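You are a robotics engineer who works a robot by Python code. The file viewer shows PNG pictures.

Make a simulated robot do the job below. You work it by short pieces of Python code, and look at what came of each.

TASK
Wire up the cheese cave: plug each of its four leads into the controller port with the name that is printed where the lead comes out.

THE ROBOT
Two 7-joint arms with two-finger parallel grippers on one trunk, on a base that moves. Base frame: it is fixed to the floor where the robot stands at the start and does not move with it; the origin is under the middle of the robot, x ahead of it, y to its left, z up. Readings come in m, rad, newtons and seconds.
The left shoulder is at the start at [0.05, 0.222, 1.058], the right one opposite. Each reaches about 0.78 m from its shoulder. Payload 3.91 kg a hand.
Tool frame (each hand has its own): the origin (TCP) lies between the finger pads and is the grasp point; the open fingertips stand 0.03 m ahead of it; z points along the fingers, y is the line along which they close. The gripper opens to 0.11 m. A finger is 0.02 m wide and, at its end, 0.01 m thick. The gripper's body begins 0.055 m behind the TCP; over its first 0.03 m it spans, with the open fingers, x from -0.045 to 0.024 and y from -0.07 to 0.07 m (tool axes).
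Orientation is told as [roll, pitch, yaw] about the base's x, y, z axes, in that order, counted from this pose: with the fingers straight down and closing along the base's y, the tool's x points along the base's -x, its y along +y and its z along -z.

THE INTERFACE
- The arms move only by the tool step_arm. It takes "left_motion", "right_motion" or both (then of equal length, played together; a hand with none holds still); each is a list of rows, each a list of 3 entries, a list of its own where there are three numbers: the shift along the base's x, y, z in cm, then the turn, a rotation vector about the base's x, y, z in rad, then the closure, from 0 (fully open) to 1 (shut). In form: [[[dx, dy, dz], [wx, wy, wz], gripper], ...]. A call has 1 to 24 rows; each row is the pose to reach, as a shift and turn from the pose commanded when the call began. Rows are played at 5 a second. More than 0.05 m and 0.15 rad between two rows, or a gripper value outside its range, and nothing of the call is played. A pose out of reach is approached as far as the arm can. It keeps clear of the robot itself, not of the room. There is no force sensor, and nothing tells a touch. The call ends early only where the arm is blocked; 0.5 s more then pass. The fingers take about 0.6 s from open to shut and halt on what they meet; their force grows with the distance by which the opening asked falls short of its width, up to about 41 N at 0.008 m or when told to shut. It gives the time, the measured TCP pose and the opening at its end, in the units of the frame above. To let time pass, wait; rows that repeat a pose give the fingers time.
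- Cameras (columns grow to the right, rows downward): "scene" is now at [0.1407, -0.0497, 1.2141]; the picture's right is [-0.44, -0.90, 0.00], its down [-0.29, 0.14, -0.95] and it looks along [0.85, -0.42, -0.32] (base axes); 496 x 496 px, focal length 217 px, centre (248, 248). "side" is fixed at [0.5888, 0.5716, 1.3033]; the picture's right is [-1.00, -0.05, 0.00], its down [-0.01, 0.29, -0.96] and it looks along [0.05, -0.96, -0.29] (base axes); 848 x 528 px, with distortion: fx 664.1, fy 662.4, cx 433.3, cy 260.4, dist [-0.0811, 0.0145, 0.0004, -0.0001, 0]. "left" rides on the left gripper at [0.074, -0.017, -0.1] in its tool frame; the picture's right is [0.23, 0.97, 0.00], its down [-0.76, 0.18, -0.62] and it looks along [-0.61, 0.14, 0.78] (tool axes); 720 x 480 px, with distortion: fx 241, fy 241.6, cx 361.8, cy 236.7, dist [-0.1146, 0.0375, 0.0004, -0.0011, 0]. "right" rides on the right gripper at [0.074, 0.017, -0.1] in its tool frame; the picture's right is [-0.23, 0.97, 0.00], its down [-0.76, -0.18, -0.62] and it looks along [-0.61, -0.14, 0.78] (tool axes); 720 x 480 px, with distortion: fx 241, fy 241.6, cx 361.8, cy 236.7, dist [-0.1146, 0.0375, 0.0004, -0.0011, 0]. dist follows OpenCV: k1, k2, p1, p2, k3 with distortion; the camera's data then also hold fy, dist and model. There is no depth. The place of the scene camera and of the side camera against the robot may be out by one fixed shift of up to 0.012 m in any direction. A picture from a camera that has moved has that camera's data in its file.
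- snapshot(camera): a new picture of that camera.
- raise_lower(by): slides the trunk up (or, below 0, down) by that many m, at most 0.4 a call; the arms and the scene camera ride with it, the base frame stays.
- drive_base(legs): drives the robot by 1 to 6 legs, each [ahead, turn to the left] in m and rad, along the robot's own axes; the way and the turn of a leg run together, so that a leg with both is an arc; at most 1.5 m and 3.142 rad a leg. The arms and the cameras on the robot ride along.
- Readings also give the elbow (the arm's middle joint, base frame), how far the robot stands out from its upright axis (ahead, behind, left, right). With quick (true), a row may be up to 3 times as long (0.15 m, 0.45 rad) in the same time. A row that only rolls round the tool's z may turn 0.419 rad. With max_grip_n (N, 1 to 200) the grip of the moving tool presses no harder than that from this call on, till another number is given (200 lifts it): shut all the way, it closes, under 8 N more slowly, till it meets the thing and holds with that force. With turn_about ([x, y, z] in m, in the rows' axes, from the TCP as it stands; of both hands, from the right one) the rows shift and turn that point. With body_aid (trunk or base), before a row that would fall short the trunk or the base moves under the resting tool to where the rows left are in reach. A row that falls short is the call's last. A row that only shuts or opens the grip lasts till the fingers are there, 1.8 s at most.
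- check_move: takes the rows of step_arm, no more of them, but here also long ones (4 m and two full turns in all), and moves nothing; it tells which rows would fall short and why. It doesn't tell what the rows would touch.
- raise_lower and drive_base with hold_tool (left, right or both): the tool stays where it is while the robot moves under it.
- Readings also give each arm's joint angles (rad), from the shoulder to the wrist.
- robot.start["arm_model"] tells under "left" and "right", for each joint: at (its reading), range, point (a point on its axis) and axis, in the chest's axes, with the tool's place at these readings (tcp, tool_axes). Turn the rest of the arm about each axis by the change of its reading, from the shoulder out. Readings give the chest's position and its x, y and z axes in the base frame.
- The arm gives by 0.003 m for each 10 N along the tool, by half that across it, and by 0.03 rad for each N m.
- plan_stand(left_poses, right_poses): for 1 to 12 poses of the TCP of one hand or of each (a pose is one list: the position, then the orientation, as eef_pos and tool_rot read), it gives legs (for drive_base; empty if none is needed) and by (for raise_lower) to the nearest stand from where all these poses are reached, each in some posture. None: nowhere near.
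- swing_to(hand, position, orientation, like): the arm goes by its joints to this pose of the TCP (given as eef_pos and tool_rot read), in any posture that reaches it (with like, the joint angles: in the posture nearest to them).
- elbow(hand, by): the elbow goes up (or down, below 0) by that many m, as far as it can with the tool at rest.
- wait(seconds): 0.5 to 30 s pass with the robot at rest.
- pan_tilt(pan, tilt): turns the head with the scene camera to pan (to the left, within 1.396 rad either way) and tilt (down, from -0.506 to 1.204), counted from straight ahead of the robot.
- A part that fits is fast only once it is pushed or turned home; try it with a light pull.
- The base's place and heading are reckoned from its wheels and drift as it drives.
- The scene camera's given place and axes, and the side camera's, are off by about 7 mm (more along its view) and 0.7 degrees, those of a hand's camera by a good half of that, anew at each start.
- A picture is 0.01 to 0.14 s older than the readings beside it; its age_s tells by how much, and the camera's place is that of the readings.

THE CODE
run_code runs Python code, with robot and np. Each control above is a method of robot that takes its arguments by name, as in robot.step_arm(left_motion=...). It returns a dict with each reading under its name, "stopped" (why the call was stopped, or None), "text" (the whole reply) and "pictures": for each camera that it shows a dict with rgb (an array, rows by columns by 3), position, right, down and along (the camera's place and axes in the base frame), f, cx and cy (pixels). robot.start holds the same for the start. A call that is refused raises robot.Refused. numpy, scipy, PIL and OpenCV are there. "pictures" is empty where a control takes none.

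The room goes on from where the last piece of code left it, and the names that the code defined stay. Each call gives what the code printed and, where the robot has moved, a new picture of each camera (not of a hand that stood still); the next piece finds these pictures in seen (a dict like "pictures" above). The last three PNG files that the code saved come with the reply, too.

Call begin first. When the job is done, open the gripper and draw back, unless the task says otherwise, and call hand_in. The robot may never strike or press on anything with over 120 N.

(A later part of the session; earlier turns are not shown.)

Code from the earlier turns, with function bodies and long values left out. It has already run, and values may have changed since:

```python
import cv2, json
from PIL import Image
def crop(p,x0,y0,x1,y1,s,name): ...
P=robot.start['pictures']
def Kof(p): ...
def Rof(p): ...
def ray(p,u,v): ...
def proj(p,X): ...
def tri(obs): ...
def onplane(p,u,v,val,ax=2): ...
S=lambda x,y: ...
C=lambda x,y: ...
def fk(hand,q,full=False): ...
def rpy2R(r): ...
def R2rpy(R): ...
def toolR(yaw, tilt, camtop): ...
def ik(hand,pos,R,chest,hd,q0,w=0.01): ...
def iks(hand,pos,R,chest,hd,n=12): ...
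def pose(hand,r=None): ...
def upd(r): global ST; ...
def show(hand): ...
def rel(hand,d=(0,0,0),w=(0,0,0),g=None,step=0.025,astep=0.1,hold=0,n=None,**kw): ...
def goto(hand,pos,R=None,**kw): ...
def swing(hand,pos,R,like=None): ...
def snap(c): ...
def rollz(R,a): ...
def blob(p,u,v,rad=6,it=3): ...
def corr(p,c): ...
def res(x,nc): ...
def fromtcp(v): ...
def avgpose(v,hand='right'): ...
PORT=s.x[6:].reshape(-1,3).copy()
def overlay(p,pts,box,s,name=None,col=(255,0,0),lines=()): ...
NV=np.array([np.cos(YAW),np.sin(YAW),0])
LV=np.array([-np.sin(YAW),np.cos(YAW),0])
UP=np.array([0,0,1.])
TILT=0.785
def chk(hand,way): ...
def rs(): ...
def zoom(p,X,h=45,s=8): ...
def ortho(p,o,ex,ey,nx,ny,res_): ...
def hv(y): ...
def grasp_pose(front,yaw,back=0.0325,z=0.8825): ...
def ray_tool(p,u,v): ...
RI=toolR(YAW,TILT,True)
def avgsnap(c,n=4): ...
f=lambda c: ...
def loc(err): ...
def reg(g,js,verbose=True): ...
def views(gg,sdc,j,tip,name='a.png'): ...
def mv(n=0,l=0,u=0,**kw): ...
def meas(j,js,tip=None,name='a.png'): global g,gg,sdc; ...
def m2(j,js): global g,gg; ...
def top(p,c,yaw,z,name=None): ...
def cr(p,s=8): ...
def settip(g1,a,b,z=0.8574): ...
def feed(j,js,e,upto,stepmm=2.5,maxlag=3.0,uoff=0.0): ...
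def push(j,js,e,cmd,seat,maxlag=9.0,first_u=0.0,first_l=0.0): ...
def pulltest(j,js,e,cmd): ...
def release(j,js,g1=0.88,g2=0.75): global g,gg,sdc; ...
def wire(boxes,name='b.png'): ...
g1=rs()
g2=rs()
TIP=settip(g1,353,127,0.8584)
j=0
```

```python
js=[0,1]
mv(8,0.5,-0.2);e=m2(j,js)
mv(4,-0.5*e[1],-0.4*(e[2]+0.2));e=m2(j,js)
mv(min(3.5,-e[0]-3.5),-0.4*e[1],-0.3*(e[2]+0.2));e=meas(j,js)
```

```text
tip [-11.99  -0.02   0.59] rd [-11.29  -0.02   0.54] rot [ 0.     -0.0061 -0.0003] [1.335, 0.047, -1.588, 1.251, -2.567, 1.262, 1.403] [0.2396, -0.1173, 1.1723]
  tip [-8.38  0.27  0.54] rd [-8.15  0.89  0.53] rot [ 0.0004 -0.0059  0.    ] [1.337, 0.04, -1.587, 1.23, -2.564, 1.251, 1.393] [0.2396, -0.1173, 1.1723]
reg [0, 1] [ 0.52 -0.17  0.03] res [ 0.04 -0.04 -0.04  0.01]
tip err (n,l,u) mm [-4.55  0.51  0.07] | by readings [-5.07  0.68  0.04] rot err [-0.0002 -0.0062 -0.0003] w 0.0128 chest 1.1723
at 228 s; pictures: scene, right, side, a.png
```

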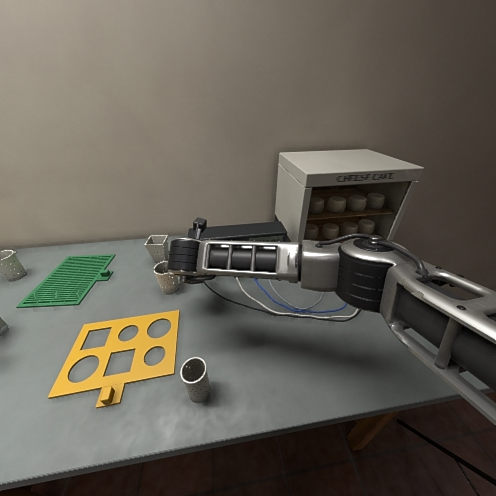

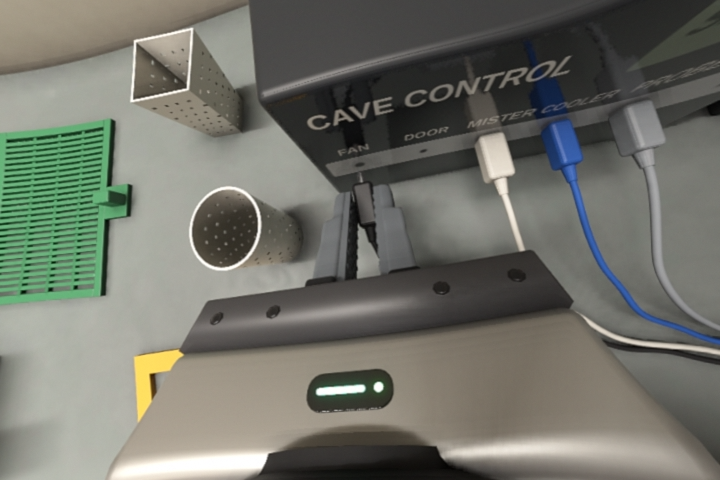

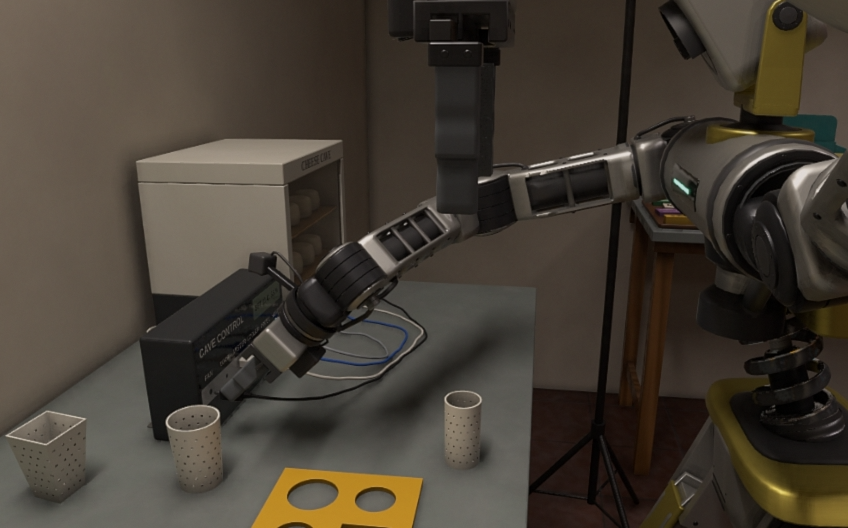

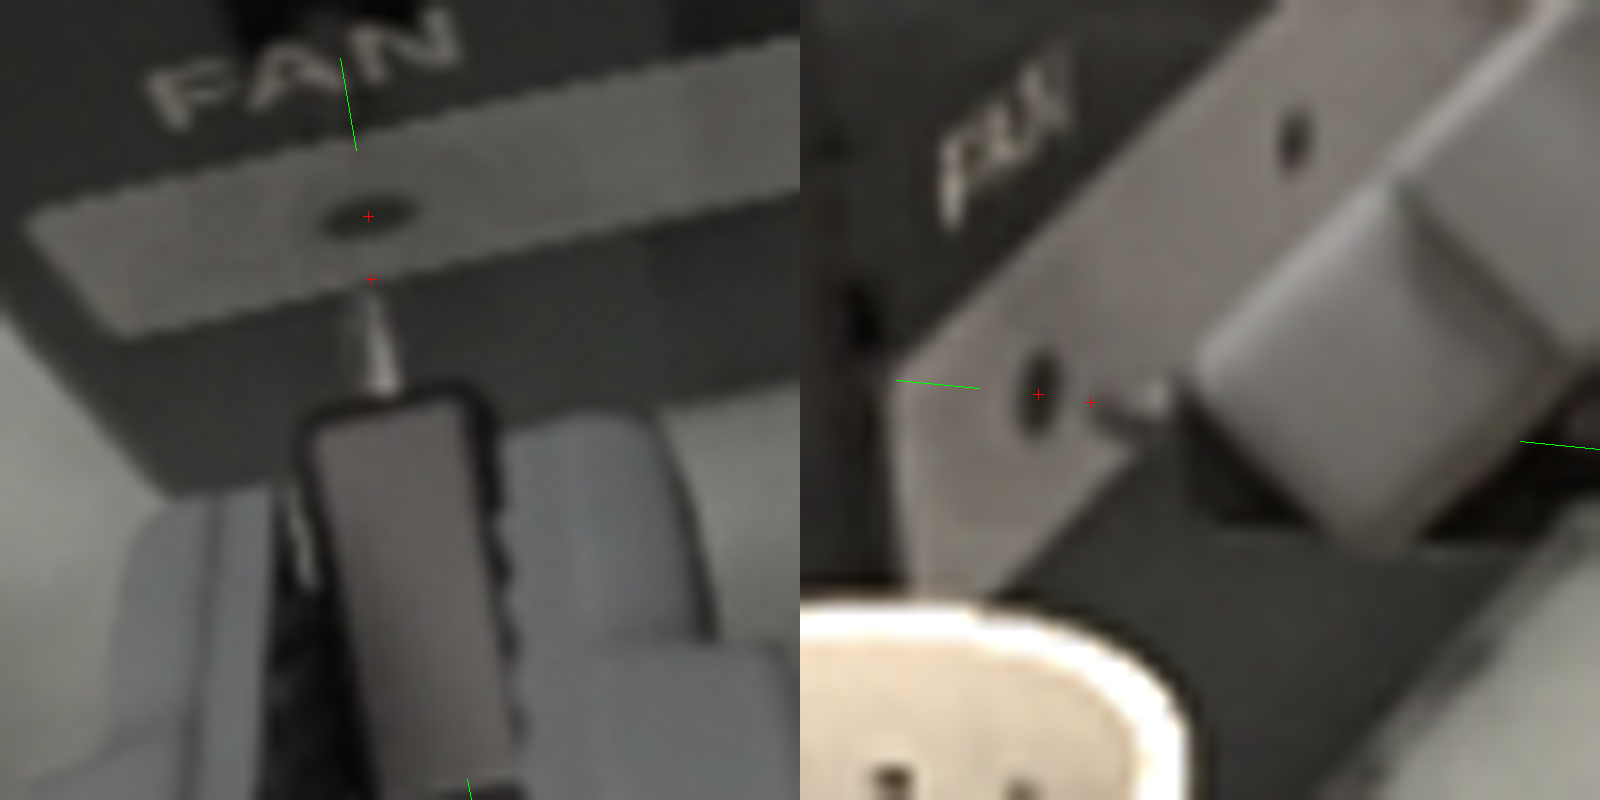

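```python
mv(1.5,-0.3,0);e=m2(j,js)
js=[1]
e,cmd=feed(j,js,e,3.0,2.0)
e=meas(j,js)
```

```text
tip [-2.34 -0.02  0.94] rd [-2.48  0.17  0.85] rot [-0.0004 -0.0056 -0.0008] [1.339, 0.031, -1.583, 1.201, -2.557, 1.236, 1.377] [0.2396, -0.1173, 1.1723]
  tip [-0.82 -0.17  0.74] rd [-0.37  0.11  0.88] rot [ 0.0001 -0.0052  0.0003] [1.337, 0.03, -1.583, 1.19, -2.557, 1.229, 1.372] [0.2396, -0.1173, 1.1723]
   cmd -0.3 lag 0.5
  tip [ 1.07 -0.06 -0.28] rd [ 0.98  0.62 -0.44] rot [-0.0003 -0.0083  0.0013] [1.337, 0.026, -1.583, 1.182, -2.559, 1.223, 1.37] [0.2393, -0.1173, 1.1723]
   cmd 1.7 lag 0.6
  tip [ 1.71  0.03 -0.05] rd [ 1.32  0.3  -0.25] rot [ 0.0006 -0.0074  0.0009] [1.337, 0.024, -1.583, 1.175, -2.557, 1.22, 1.367] [0.2391, -0.1172, 1.1723]
   cmd 3.7 lag 2.0
  tip [ 3.02  0.04 -0.03] rd [ 1.87  0.47 -0.57] rot [ 0.0012 -0.0061 -0.0016] [1.337, 0.021, -1.581, 1.166, -2.553, 1.216, 1.361] [0.2389, -0.1163, 1.1719]
   cmd 5.7 lag 2.6
reg [1] [ 1.11 -0.45  0.53] res [ 0.01 -0.07]
tip err (n,l,u) mm [ 3.03  0.02 -0.05] | by readings [ 1.92  0.47 -0.57] rot err [ 0.0012 -0.0061 -0.0016] w 0.0128 chest 1.1719
at 234 s; pictures: scene, right, side, a.png
```

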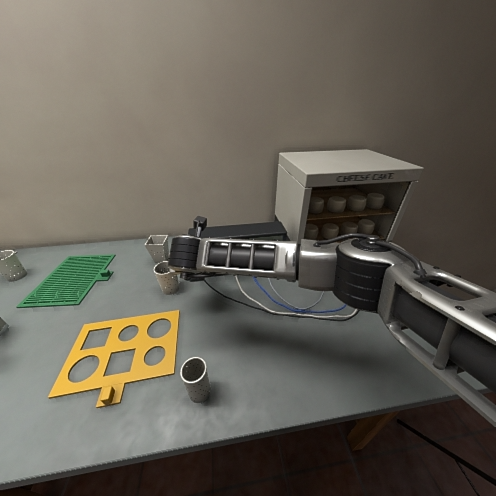

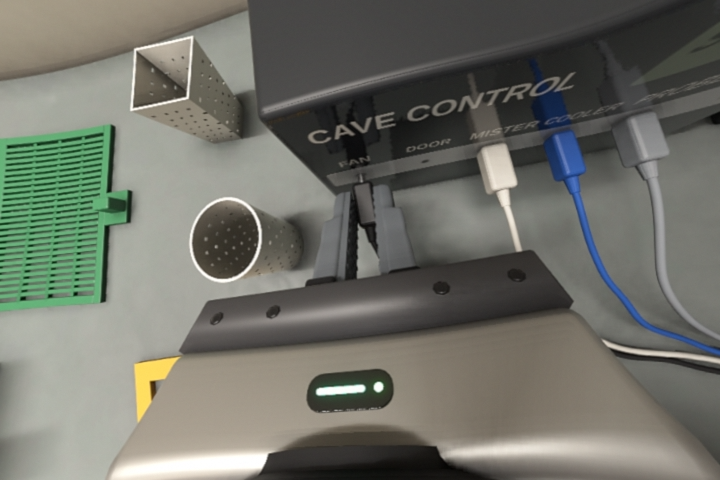

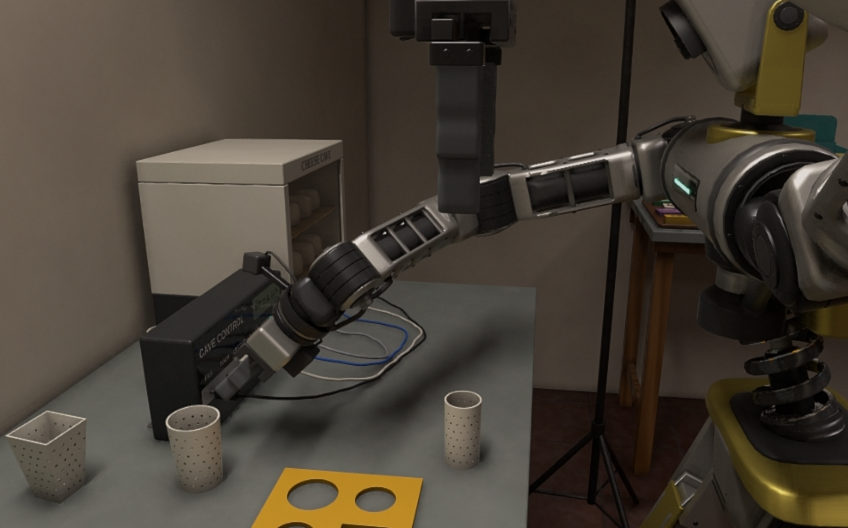

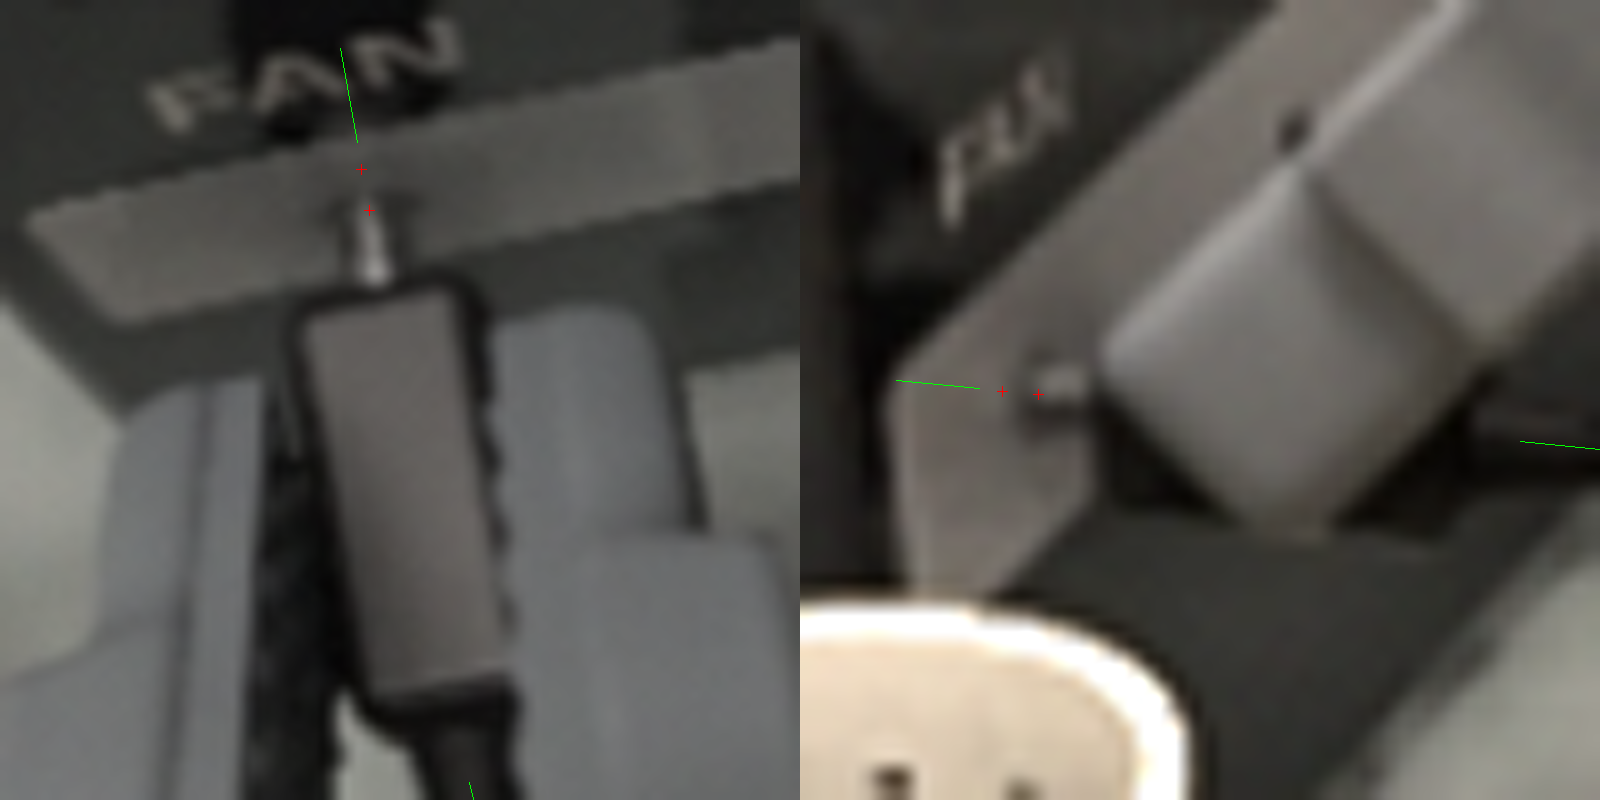

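```python
e,cmd=push(j,js,e,cmd,9.3,maxlag=9.0)
e=meas(j,js)
```

```text
tip [4.15 0.09 0.04] rd [ 3.43  0.9  -0.39] rot [ 0.0005 -0.0026 -0.0005] [1.339, 0.017, -1.58, 1.155, -2.548, 1.213, 1.354] [0.2387, -0.1164, 1.1719]
   cmd 7.7 lag 3.5
  tip [4.95 0.28 0.86] rd [4.66 0.92 0.63] rot [-0.0005 -0.0001 -0.0003] [1.339, 0.014, -1.578, 1.143, -2.543, 1.21, 1.346] [0.2386, -0.1165, 1.1719]
   cmd 9.7 lag 4.7
  tip [ 8.12  0.12 -0.28] rd [ 8.32  0.55 -0.29] rot [-0.      0.0009  0.0001] [1.339, 0.01, -1.576, 1.131, -2.539, 1.201, 1.339] [0.2388, -0.1164, 1.1719]
   cmd 11.7 lag 3.5
  tip [9.12 0.2  0.56] rd [9.37 0.95 0.5 ] rot [-0.0016  0.0002 -0.0022] [1.34, 0.003, -1.576, 1.119, -2.539, 1.199, 1.335] [0.2387, -0.1166, 1.1719]
   cmd 13.7 lag 4.5
  tip [ 9.91  0.13 -0.13] rd [ 9.76  0.5  -0.25] rot [0.0005 0.0011 0.0002] [1.34, 0.003, -1.574, 1.115, -2.534, 1.196, 1.33] [0.2385, -0.1165, 1.1719]
   cmd 15.7 lag 5.8
  tip [10.1   0.04 -0.45] rd [10.07  0.57 -0.57] rot [-0.0035  0.0031 -0.005 ] [1.34, -0.003, -1.576, 1.103, -2.534, 1.197, 1.328] [0.2379, -0.1169, 1.173]
   cmd 17.7 lag 7.6
reg [1] [-0.07 -0.53  0.08] res [ 0.03 -0.  ]
tip err (n,l,u) mm [10.05  0.07 -0.47] | by readings [10.12  0.59 -0.55] rot err [-0.004   0.0027 -0.0038] w 0.0122 chest 1.173
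at 240 s; pictures: scene, right, side, a.png
```

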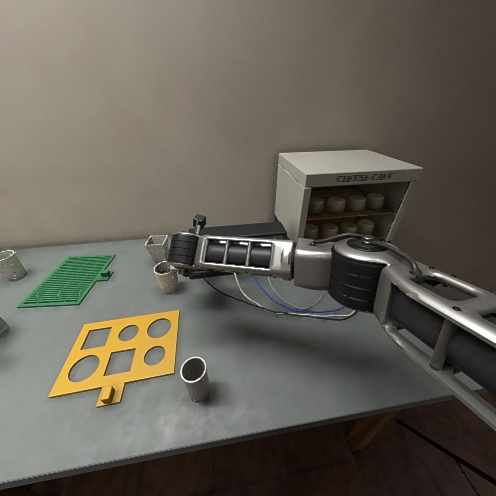

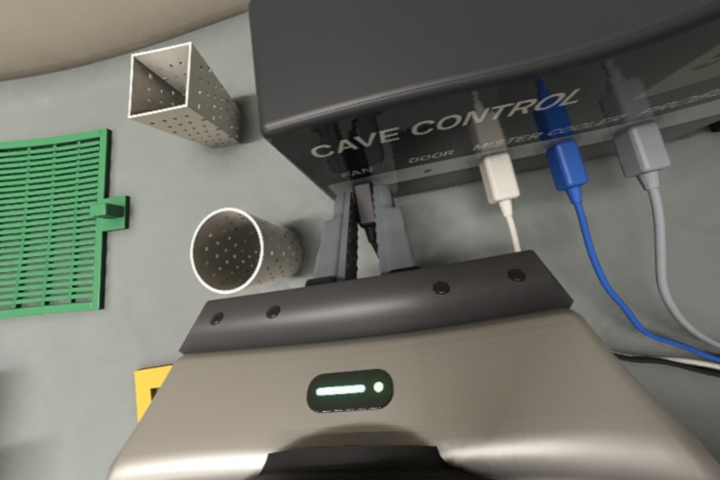

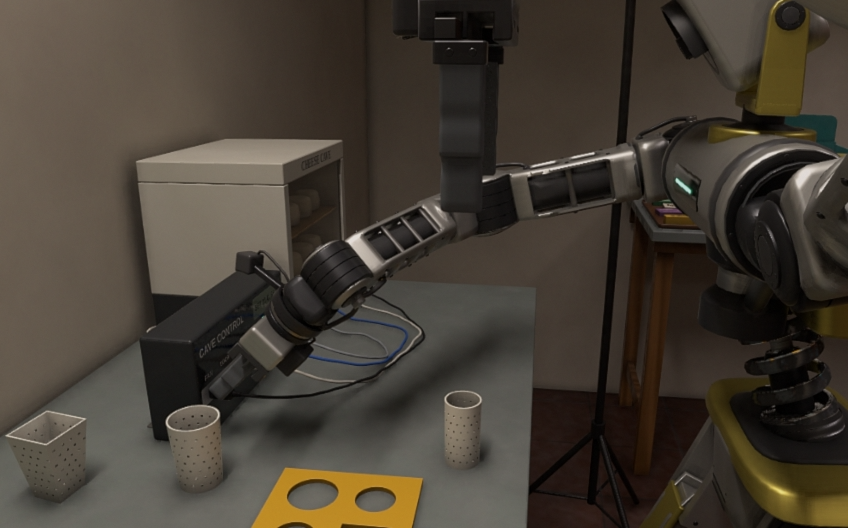

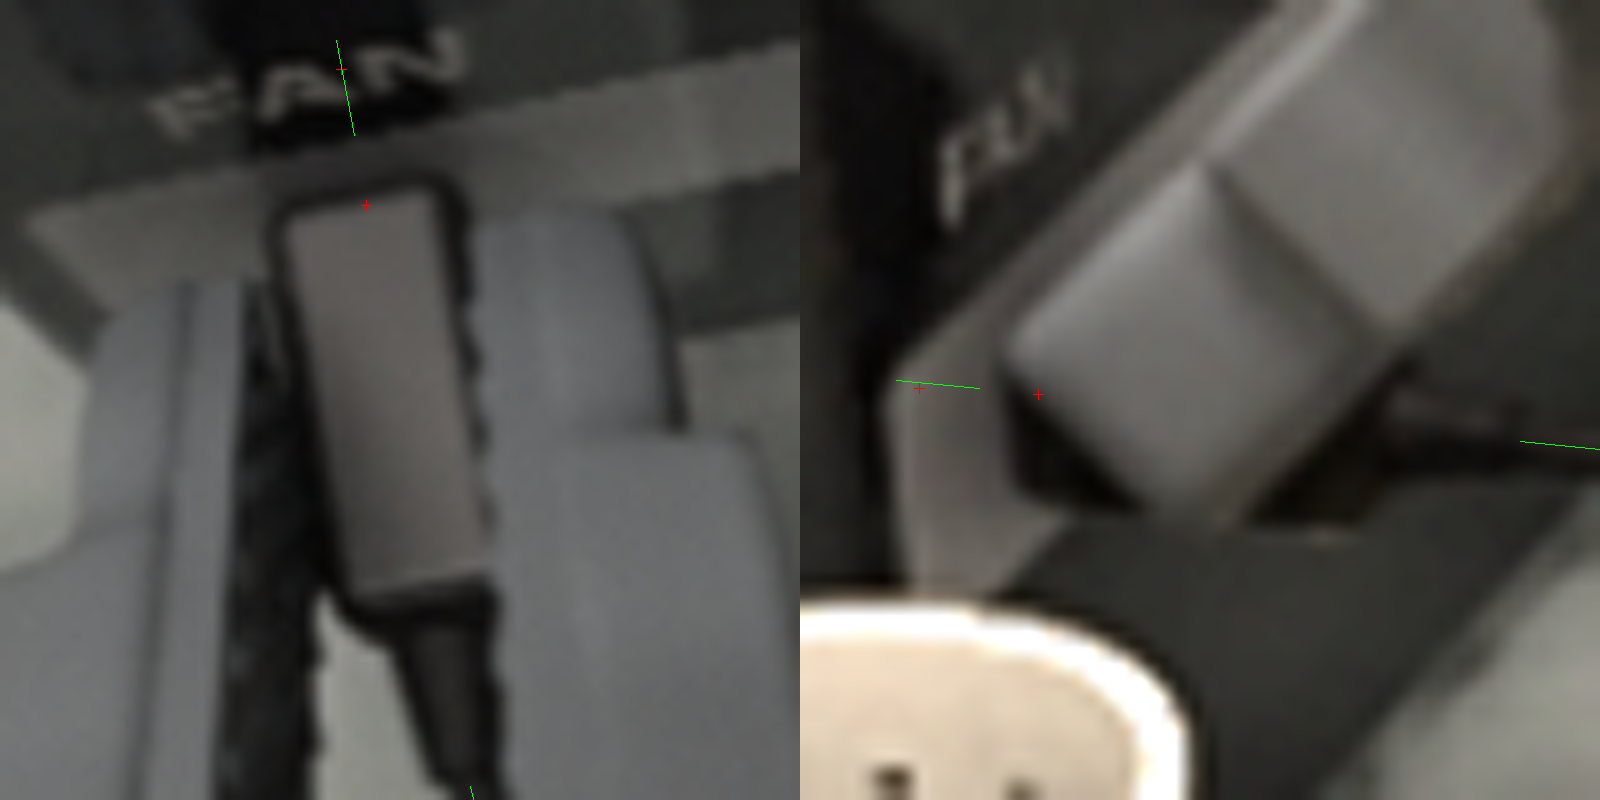

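```python
if pulltest(j,js,e,cmd): release(j,js)
```

```text
tip [ 9.93  0.12 -0.1 ] rd [10.11  0.97 -0.2 ] rot [-0.0043 -0.0075 -0.0034] [1.339, 0.003, -1.58, 1.124, -2.55, 1.203, 1.344] [0.2385, -0.1164, 1.1717]
  tip [9.61 0.26 0.6 ] rd [8.88 0.23 0.33] rot [-0.0029 -0.0158 -0.0033] [1.337, 0.01, -1.581, 1.136, -2.562, 1.203, 1.354] [0.2421, -0.1175, 1.1724]
holds True
  tip [9.72 0.23 0.31] rd [9.7  0.57 0.24] rot [-0.0036 -0.0127 -0.0027] [1.339, 0.007, -1.58, 1.129, -2.555, 1.201, 1.347] [0.2386, -0.1168, 1.1719]
right [ 0.8555 -0.1355  0.9347] rpy [0.003 0.794 3.023] w 0.0279 q [ 1.34  0.   -1.58  1.12 -2.55  1.2   1.34] el [0.5553, -0.3563, 1.1048] chest z 1.1719
right [ 0.8192 -0.1317  0.9815] rpy [0.002 0.792 3.024] w 0.0279 q [ 1.42  0.08 -1.56  1.37 -2.5   1.37  1.41] el [0.5579, -0.3752, 1.1285] chest z 1.1734
reg [1] [ 0.03  0.41 -0.05] res [-0.03  0.  ]
at 248 s; pictures: scene, right, side, a.png
```

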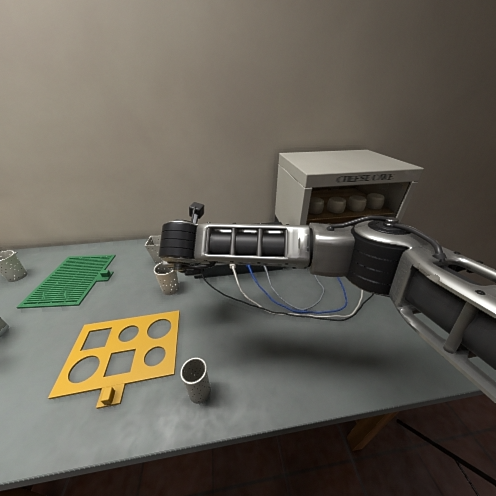

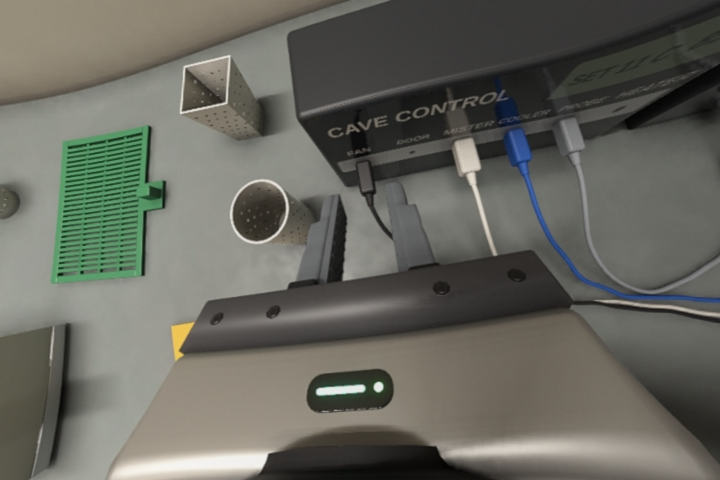

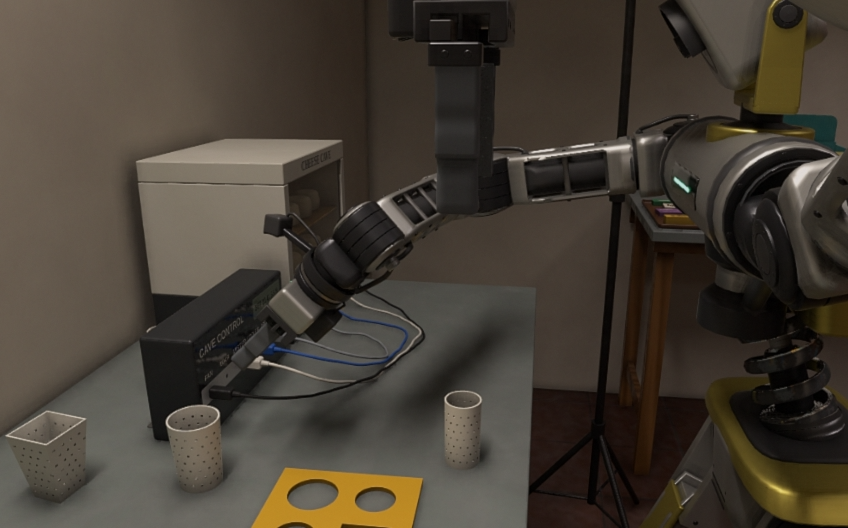

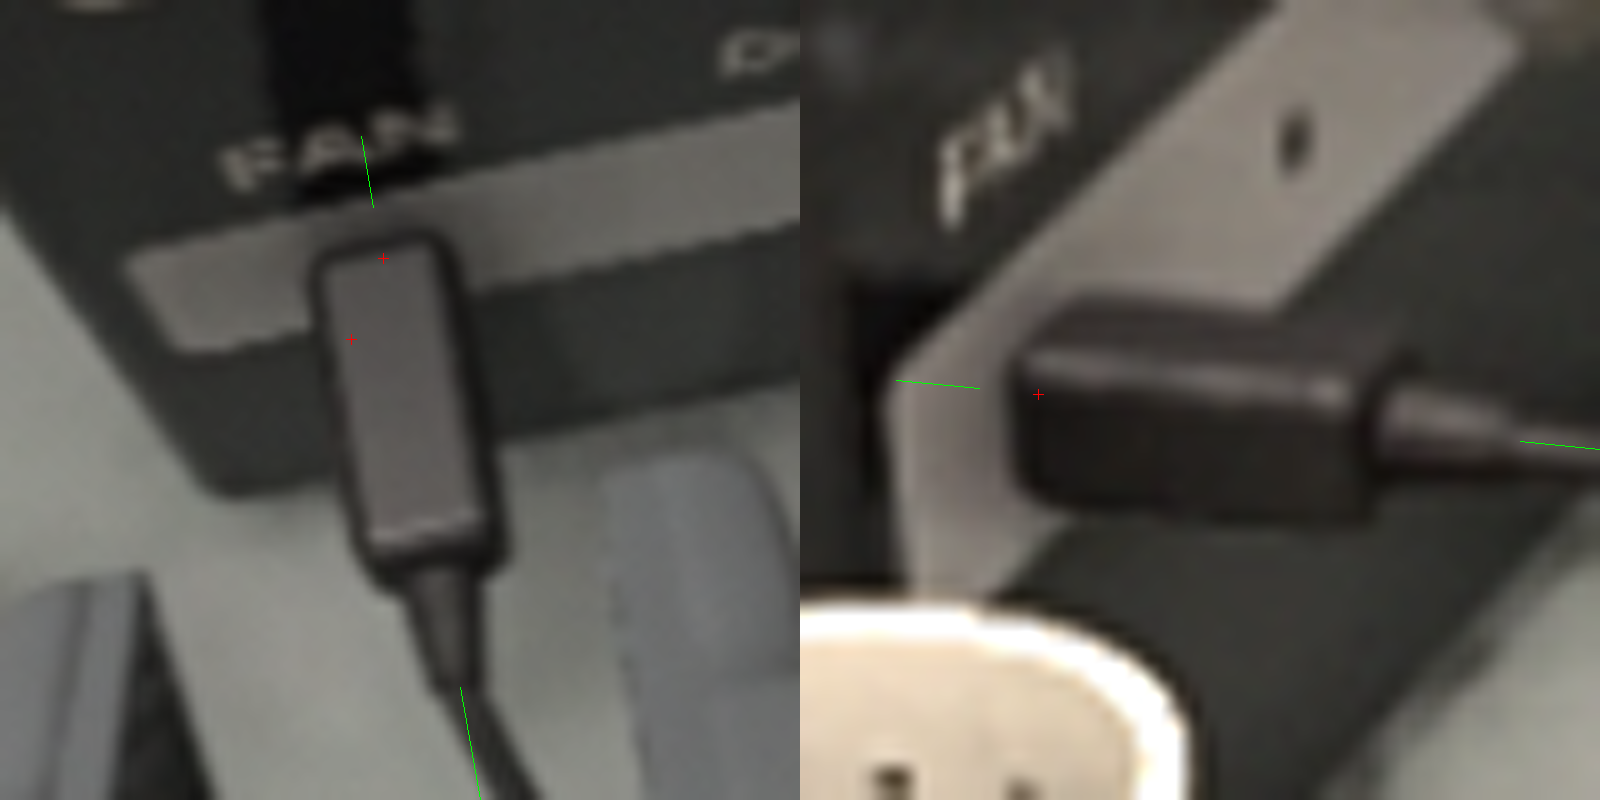

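```python
goto('right',[0.79,-0.17,1.01],RI,g=0.6)
goto('right',[0.805,-0.235,0.99],RI,g=0.0,hold=3);show('right')
g=rs();gg=reg(g,[1,5])
c=(PORT[0]+PORT[5])/2+UP*0.006-NV*0.02
im=ortho(gg,c,-LV,-NV,1500,450,0.00018).copy()
for d in (0,0.029): im[int(225+(d-0.02)/0.00018),::4]=(255,0,0)
Image.fromarray(np.clip(im*1.4,0,255).astype(np.uint8)).save('a.png')
```

```text
right [ 0.8037 -0.2365  0.9905] rpy [0.002 0.781 3.022] w 0.11 q [ 1.41  0.42 -1.52  1.66 -2.48  1.35  1.35] el [0.5339, -0.4749, 1.1314] chest z 1.1734
reg [1, 5] [-0.09  0.4   0.09] res [-0.05 -0.05  0.01  0.06]
at 251 s; pictures: scene, right, side, a.png
```

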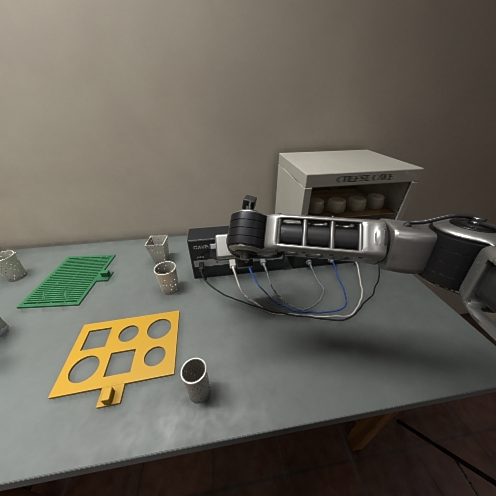

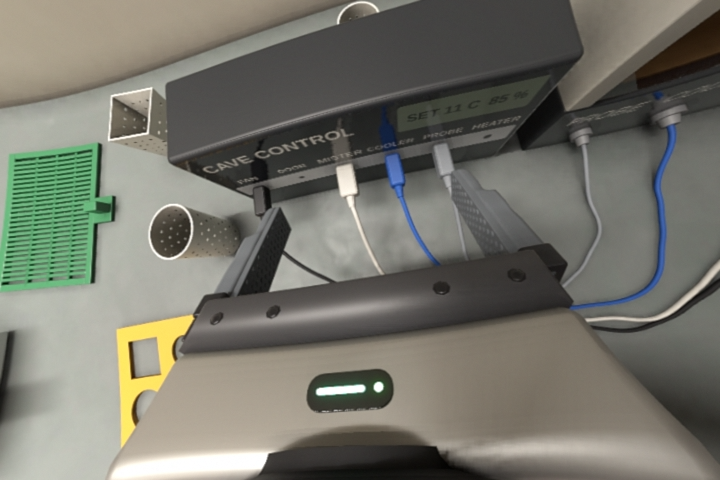

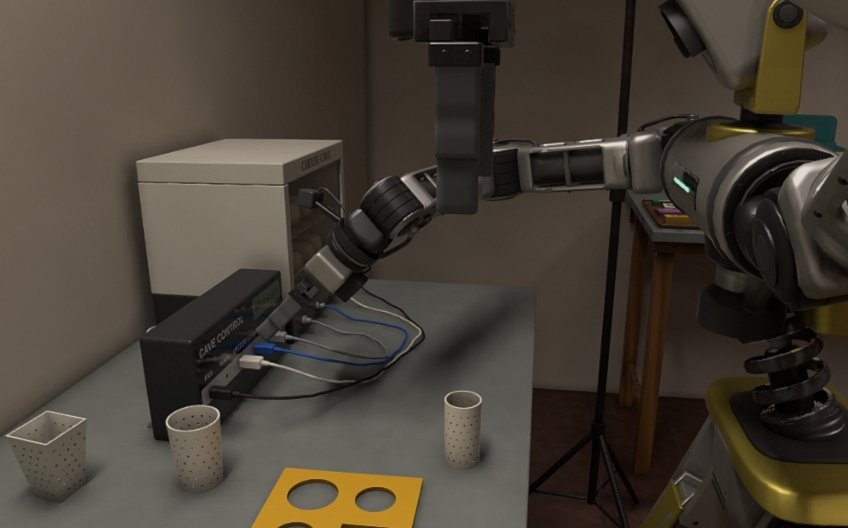

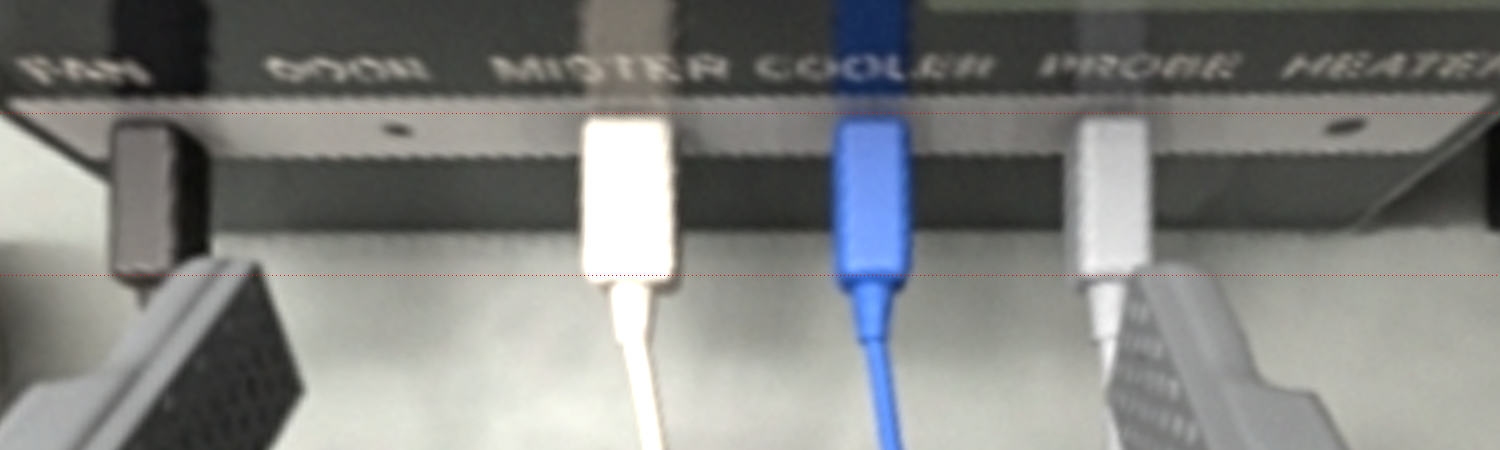

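```python
goto('right',[0.68,-0.30,1.08],RI)
goto('right',[0.62,-0.36,1.14],RI);show('right')
upd(robot.wait(seconds=5))
g=rs();sd=avgsnap('side',4)
crop(g,160,0,620,240,3,'a.png')
a=P['side']['rgb'][220:528,0:560];b=sd['rgb'][220:528,0:560]
Image.fromarray(cv2.resize(np.clip(np.vstack([a,b])*1.3,0,255).astype(np.uint8),None,fx=2.2,fy=2.2,interpolation=cv2.INTER_CUBIC)).save('b.png')
```

```text
pos err [0.0022 0.0025 0.0004]
right [ 0.6222 -0.3575  1.1404] rpy [0.    0.785 3.023] w 0.11 q [ 1.7   1.05 -1.24  2.42 -1.96  1.65  1.31] el [0.4037, -0.6073, 1.1992] chest z 1.1715
at 260 s; pictures: scene, right, side, a.png, b.png
```

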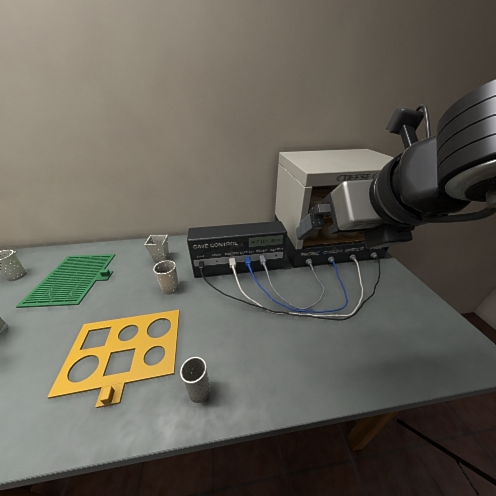

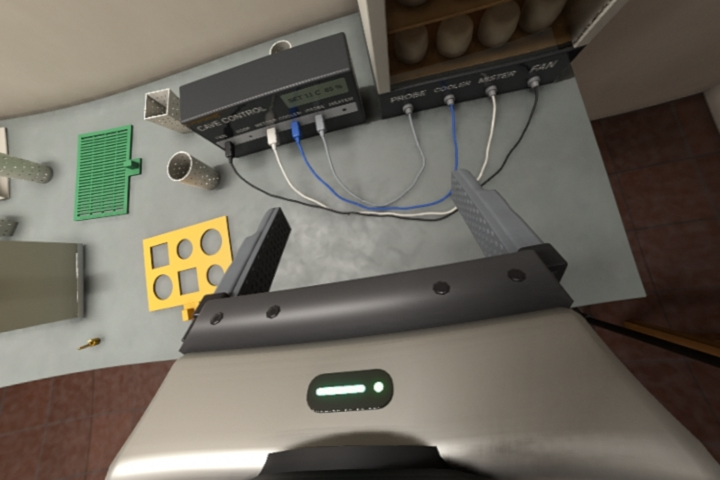

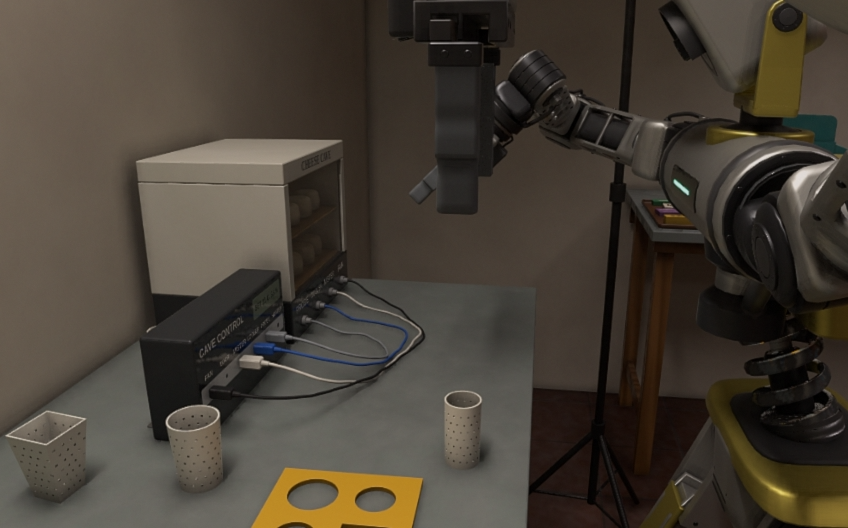

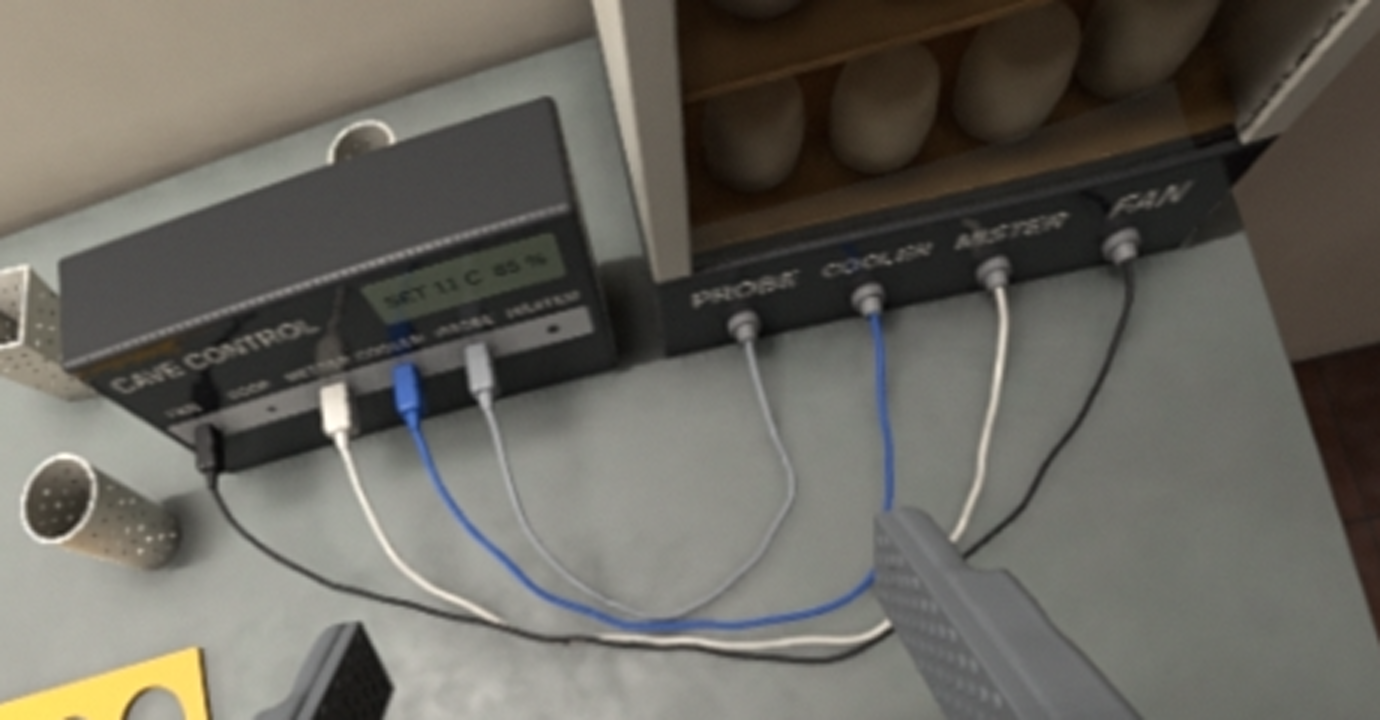

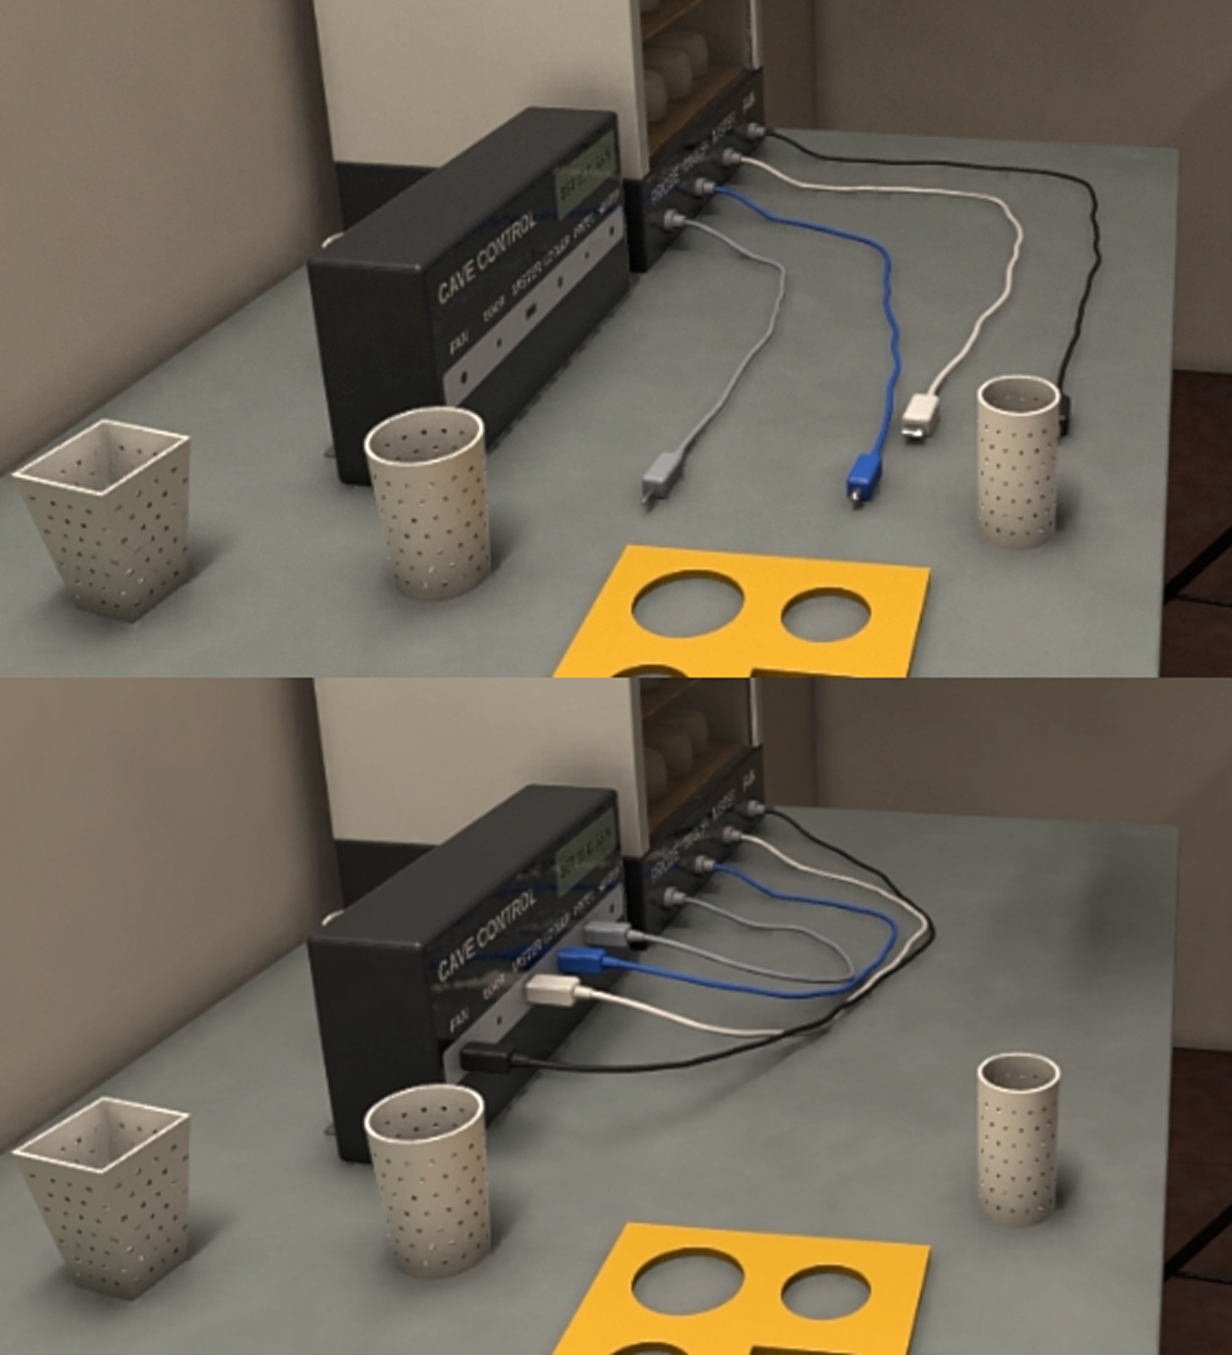

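Request:
hand_in()

```text
Handed in.
```

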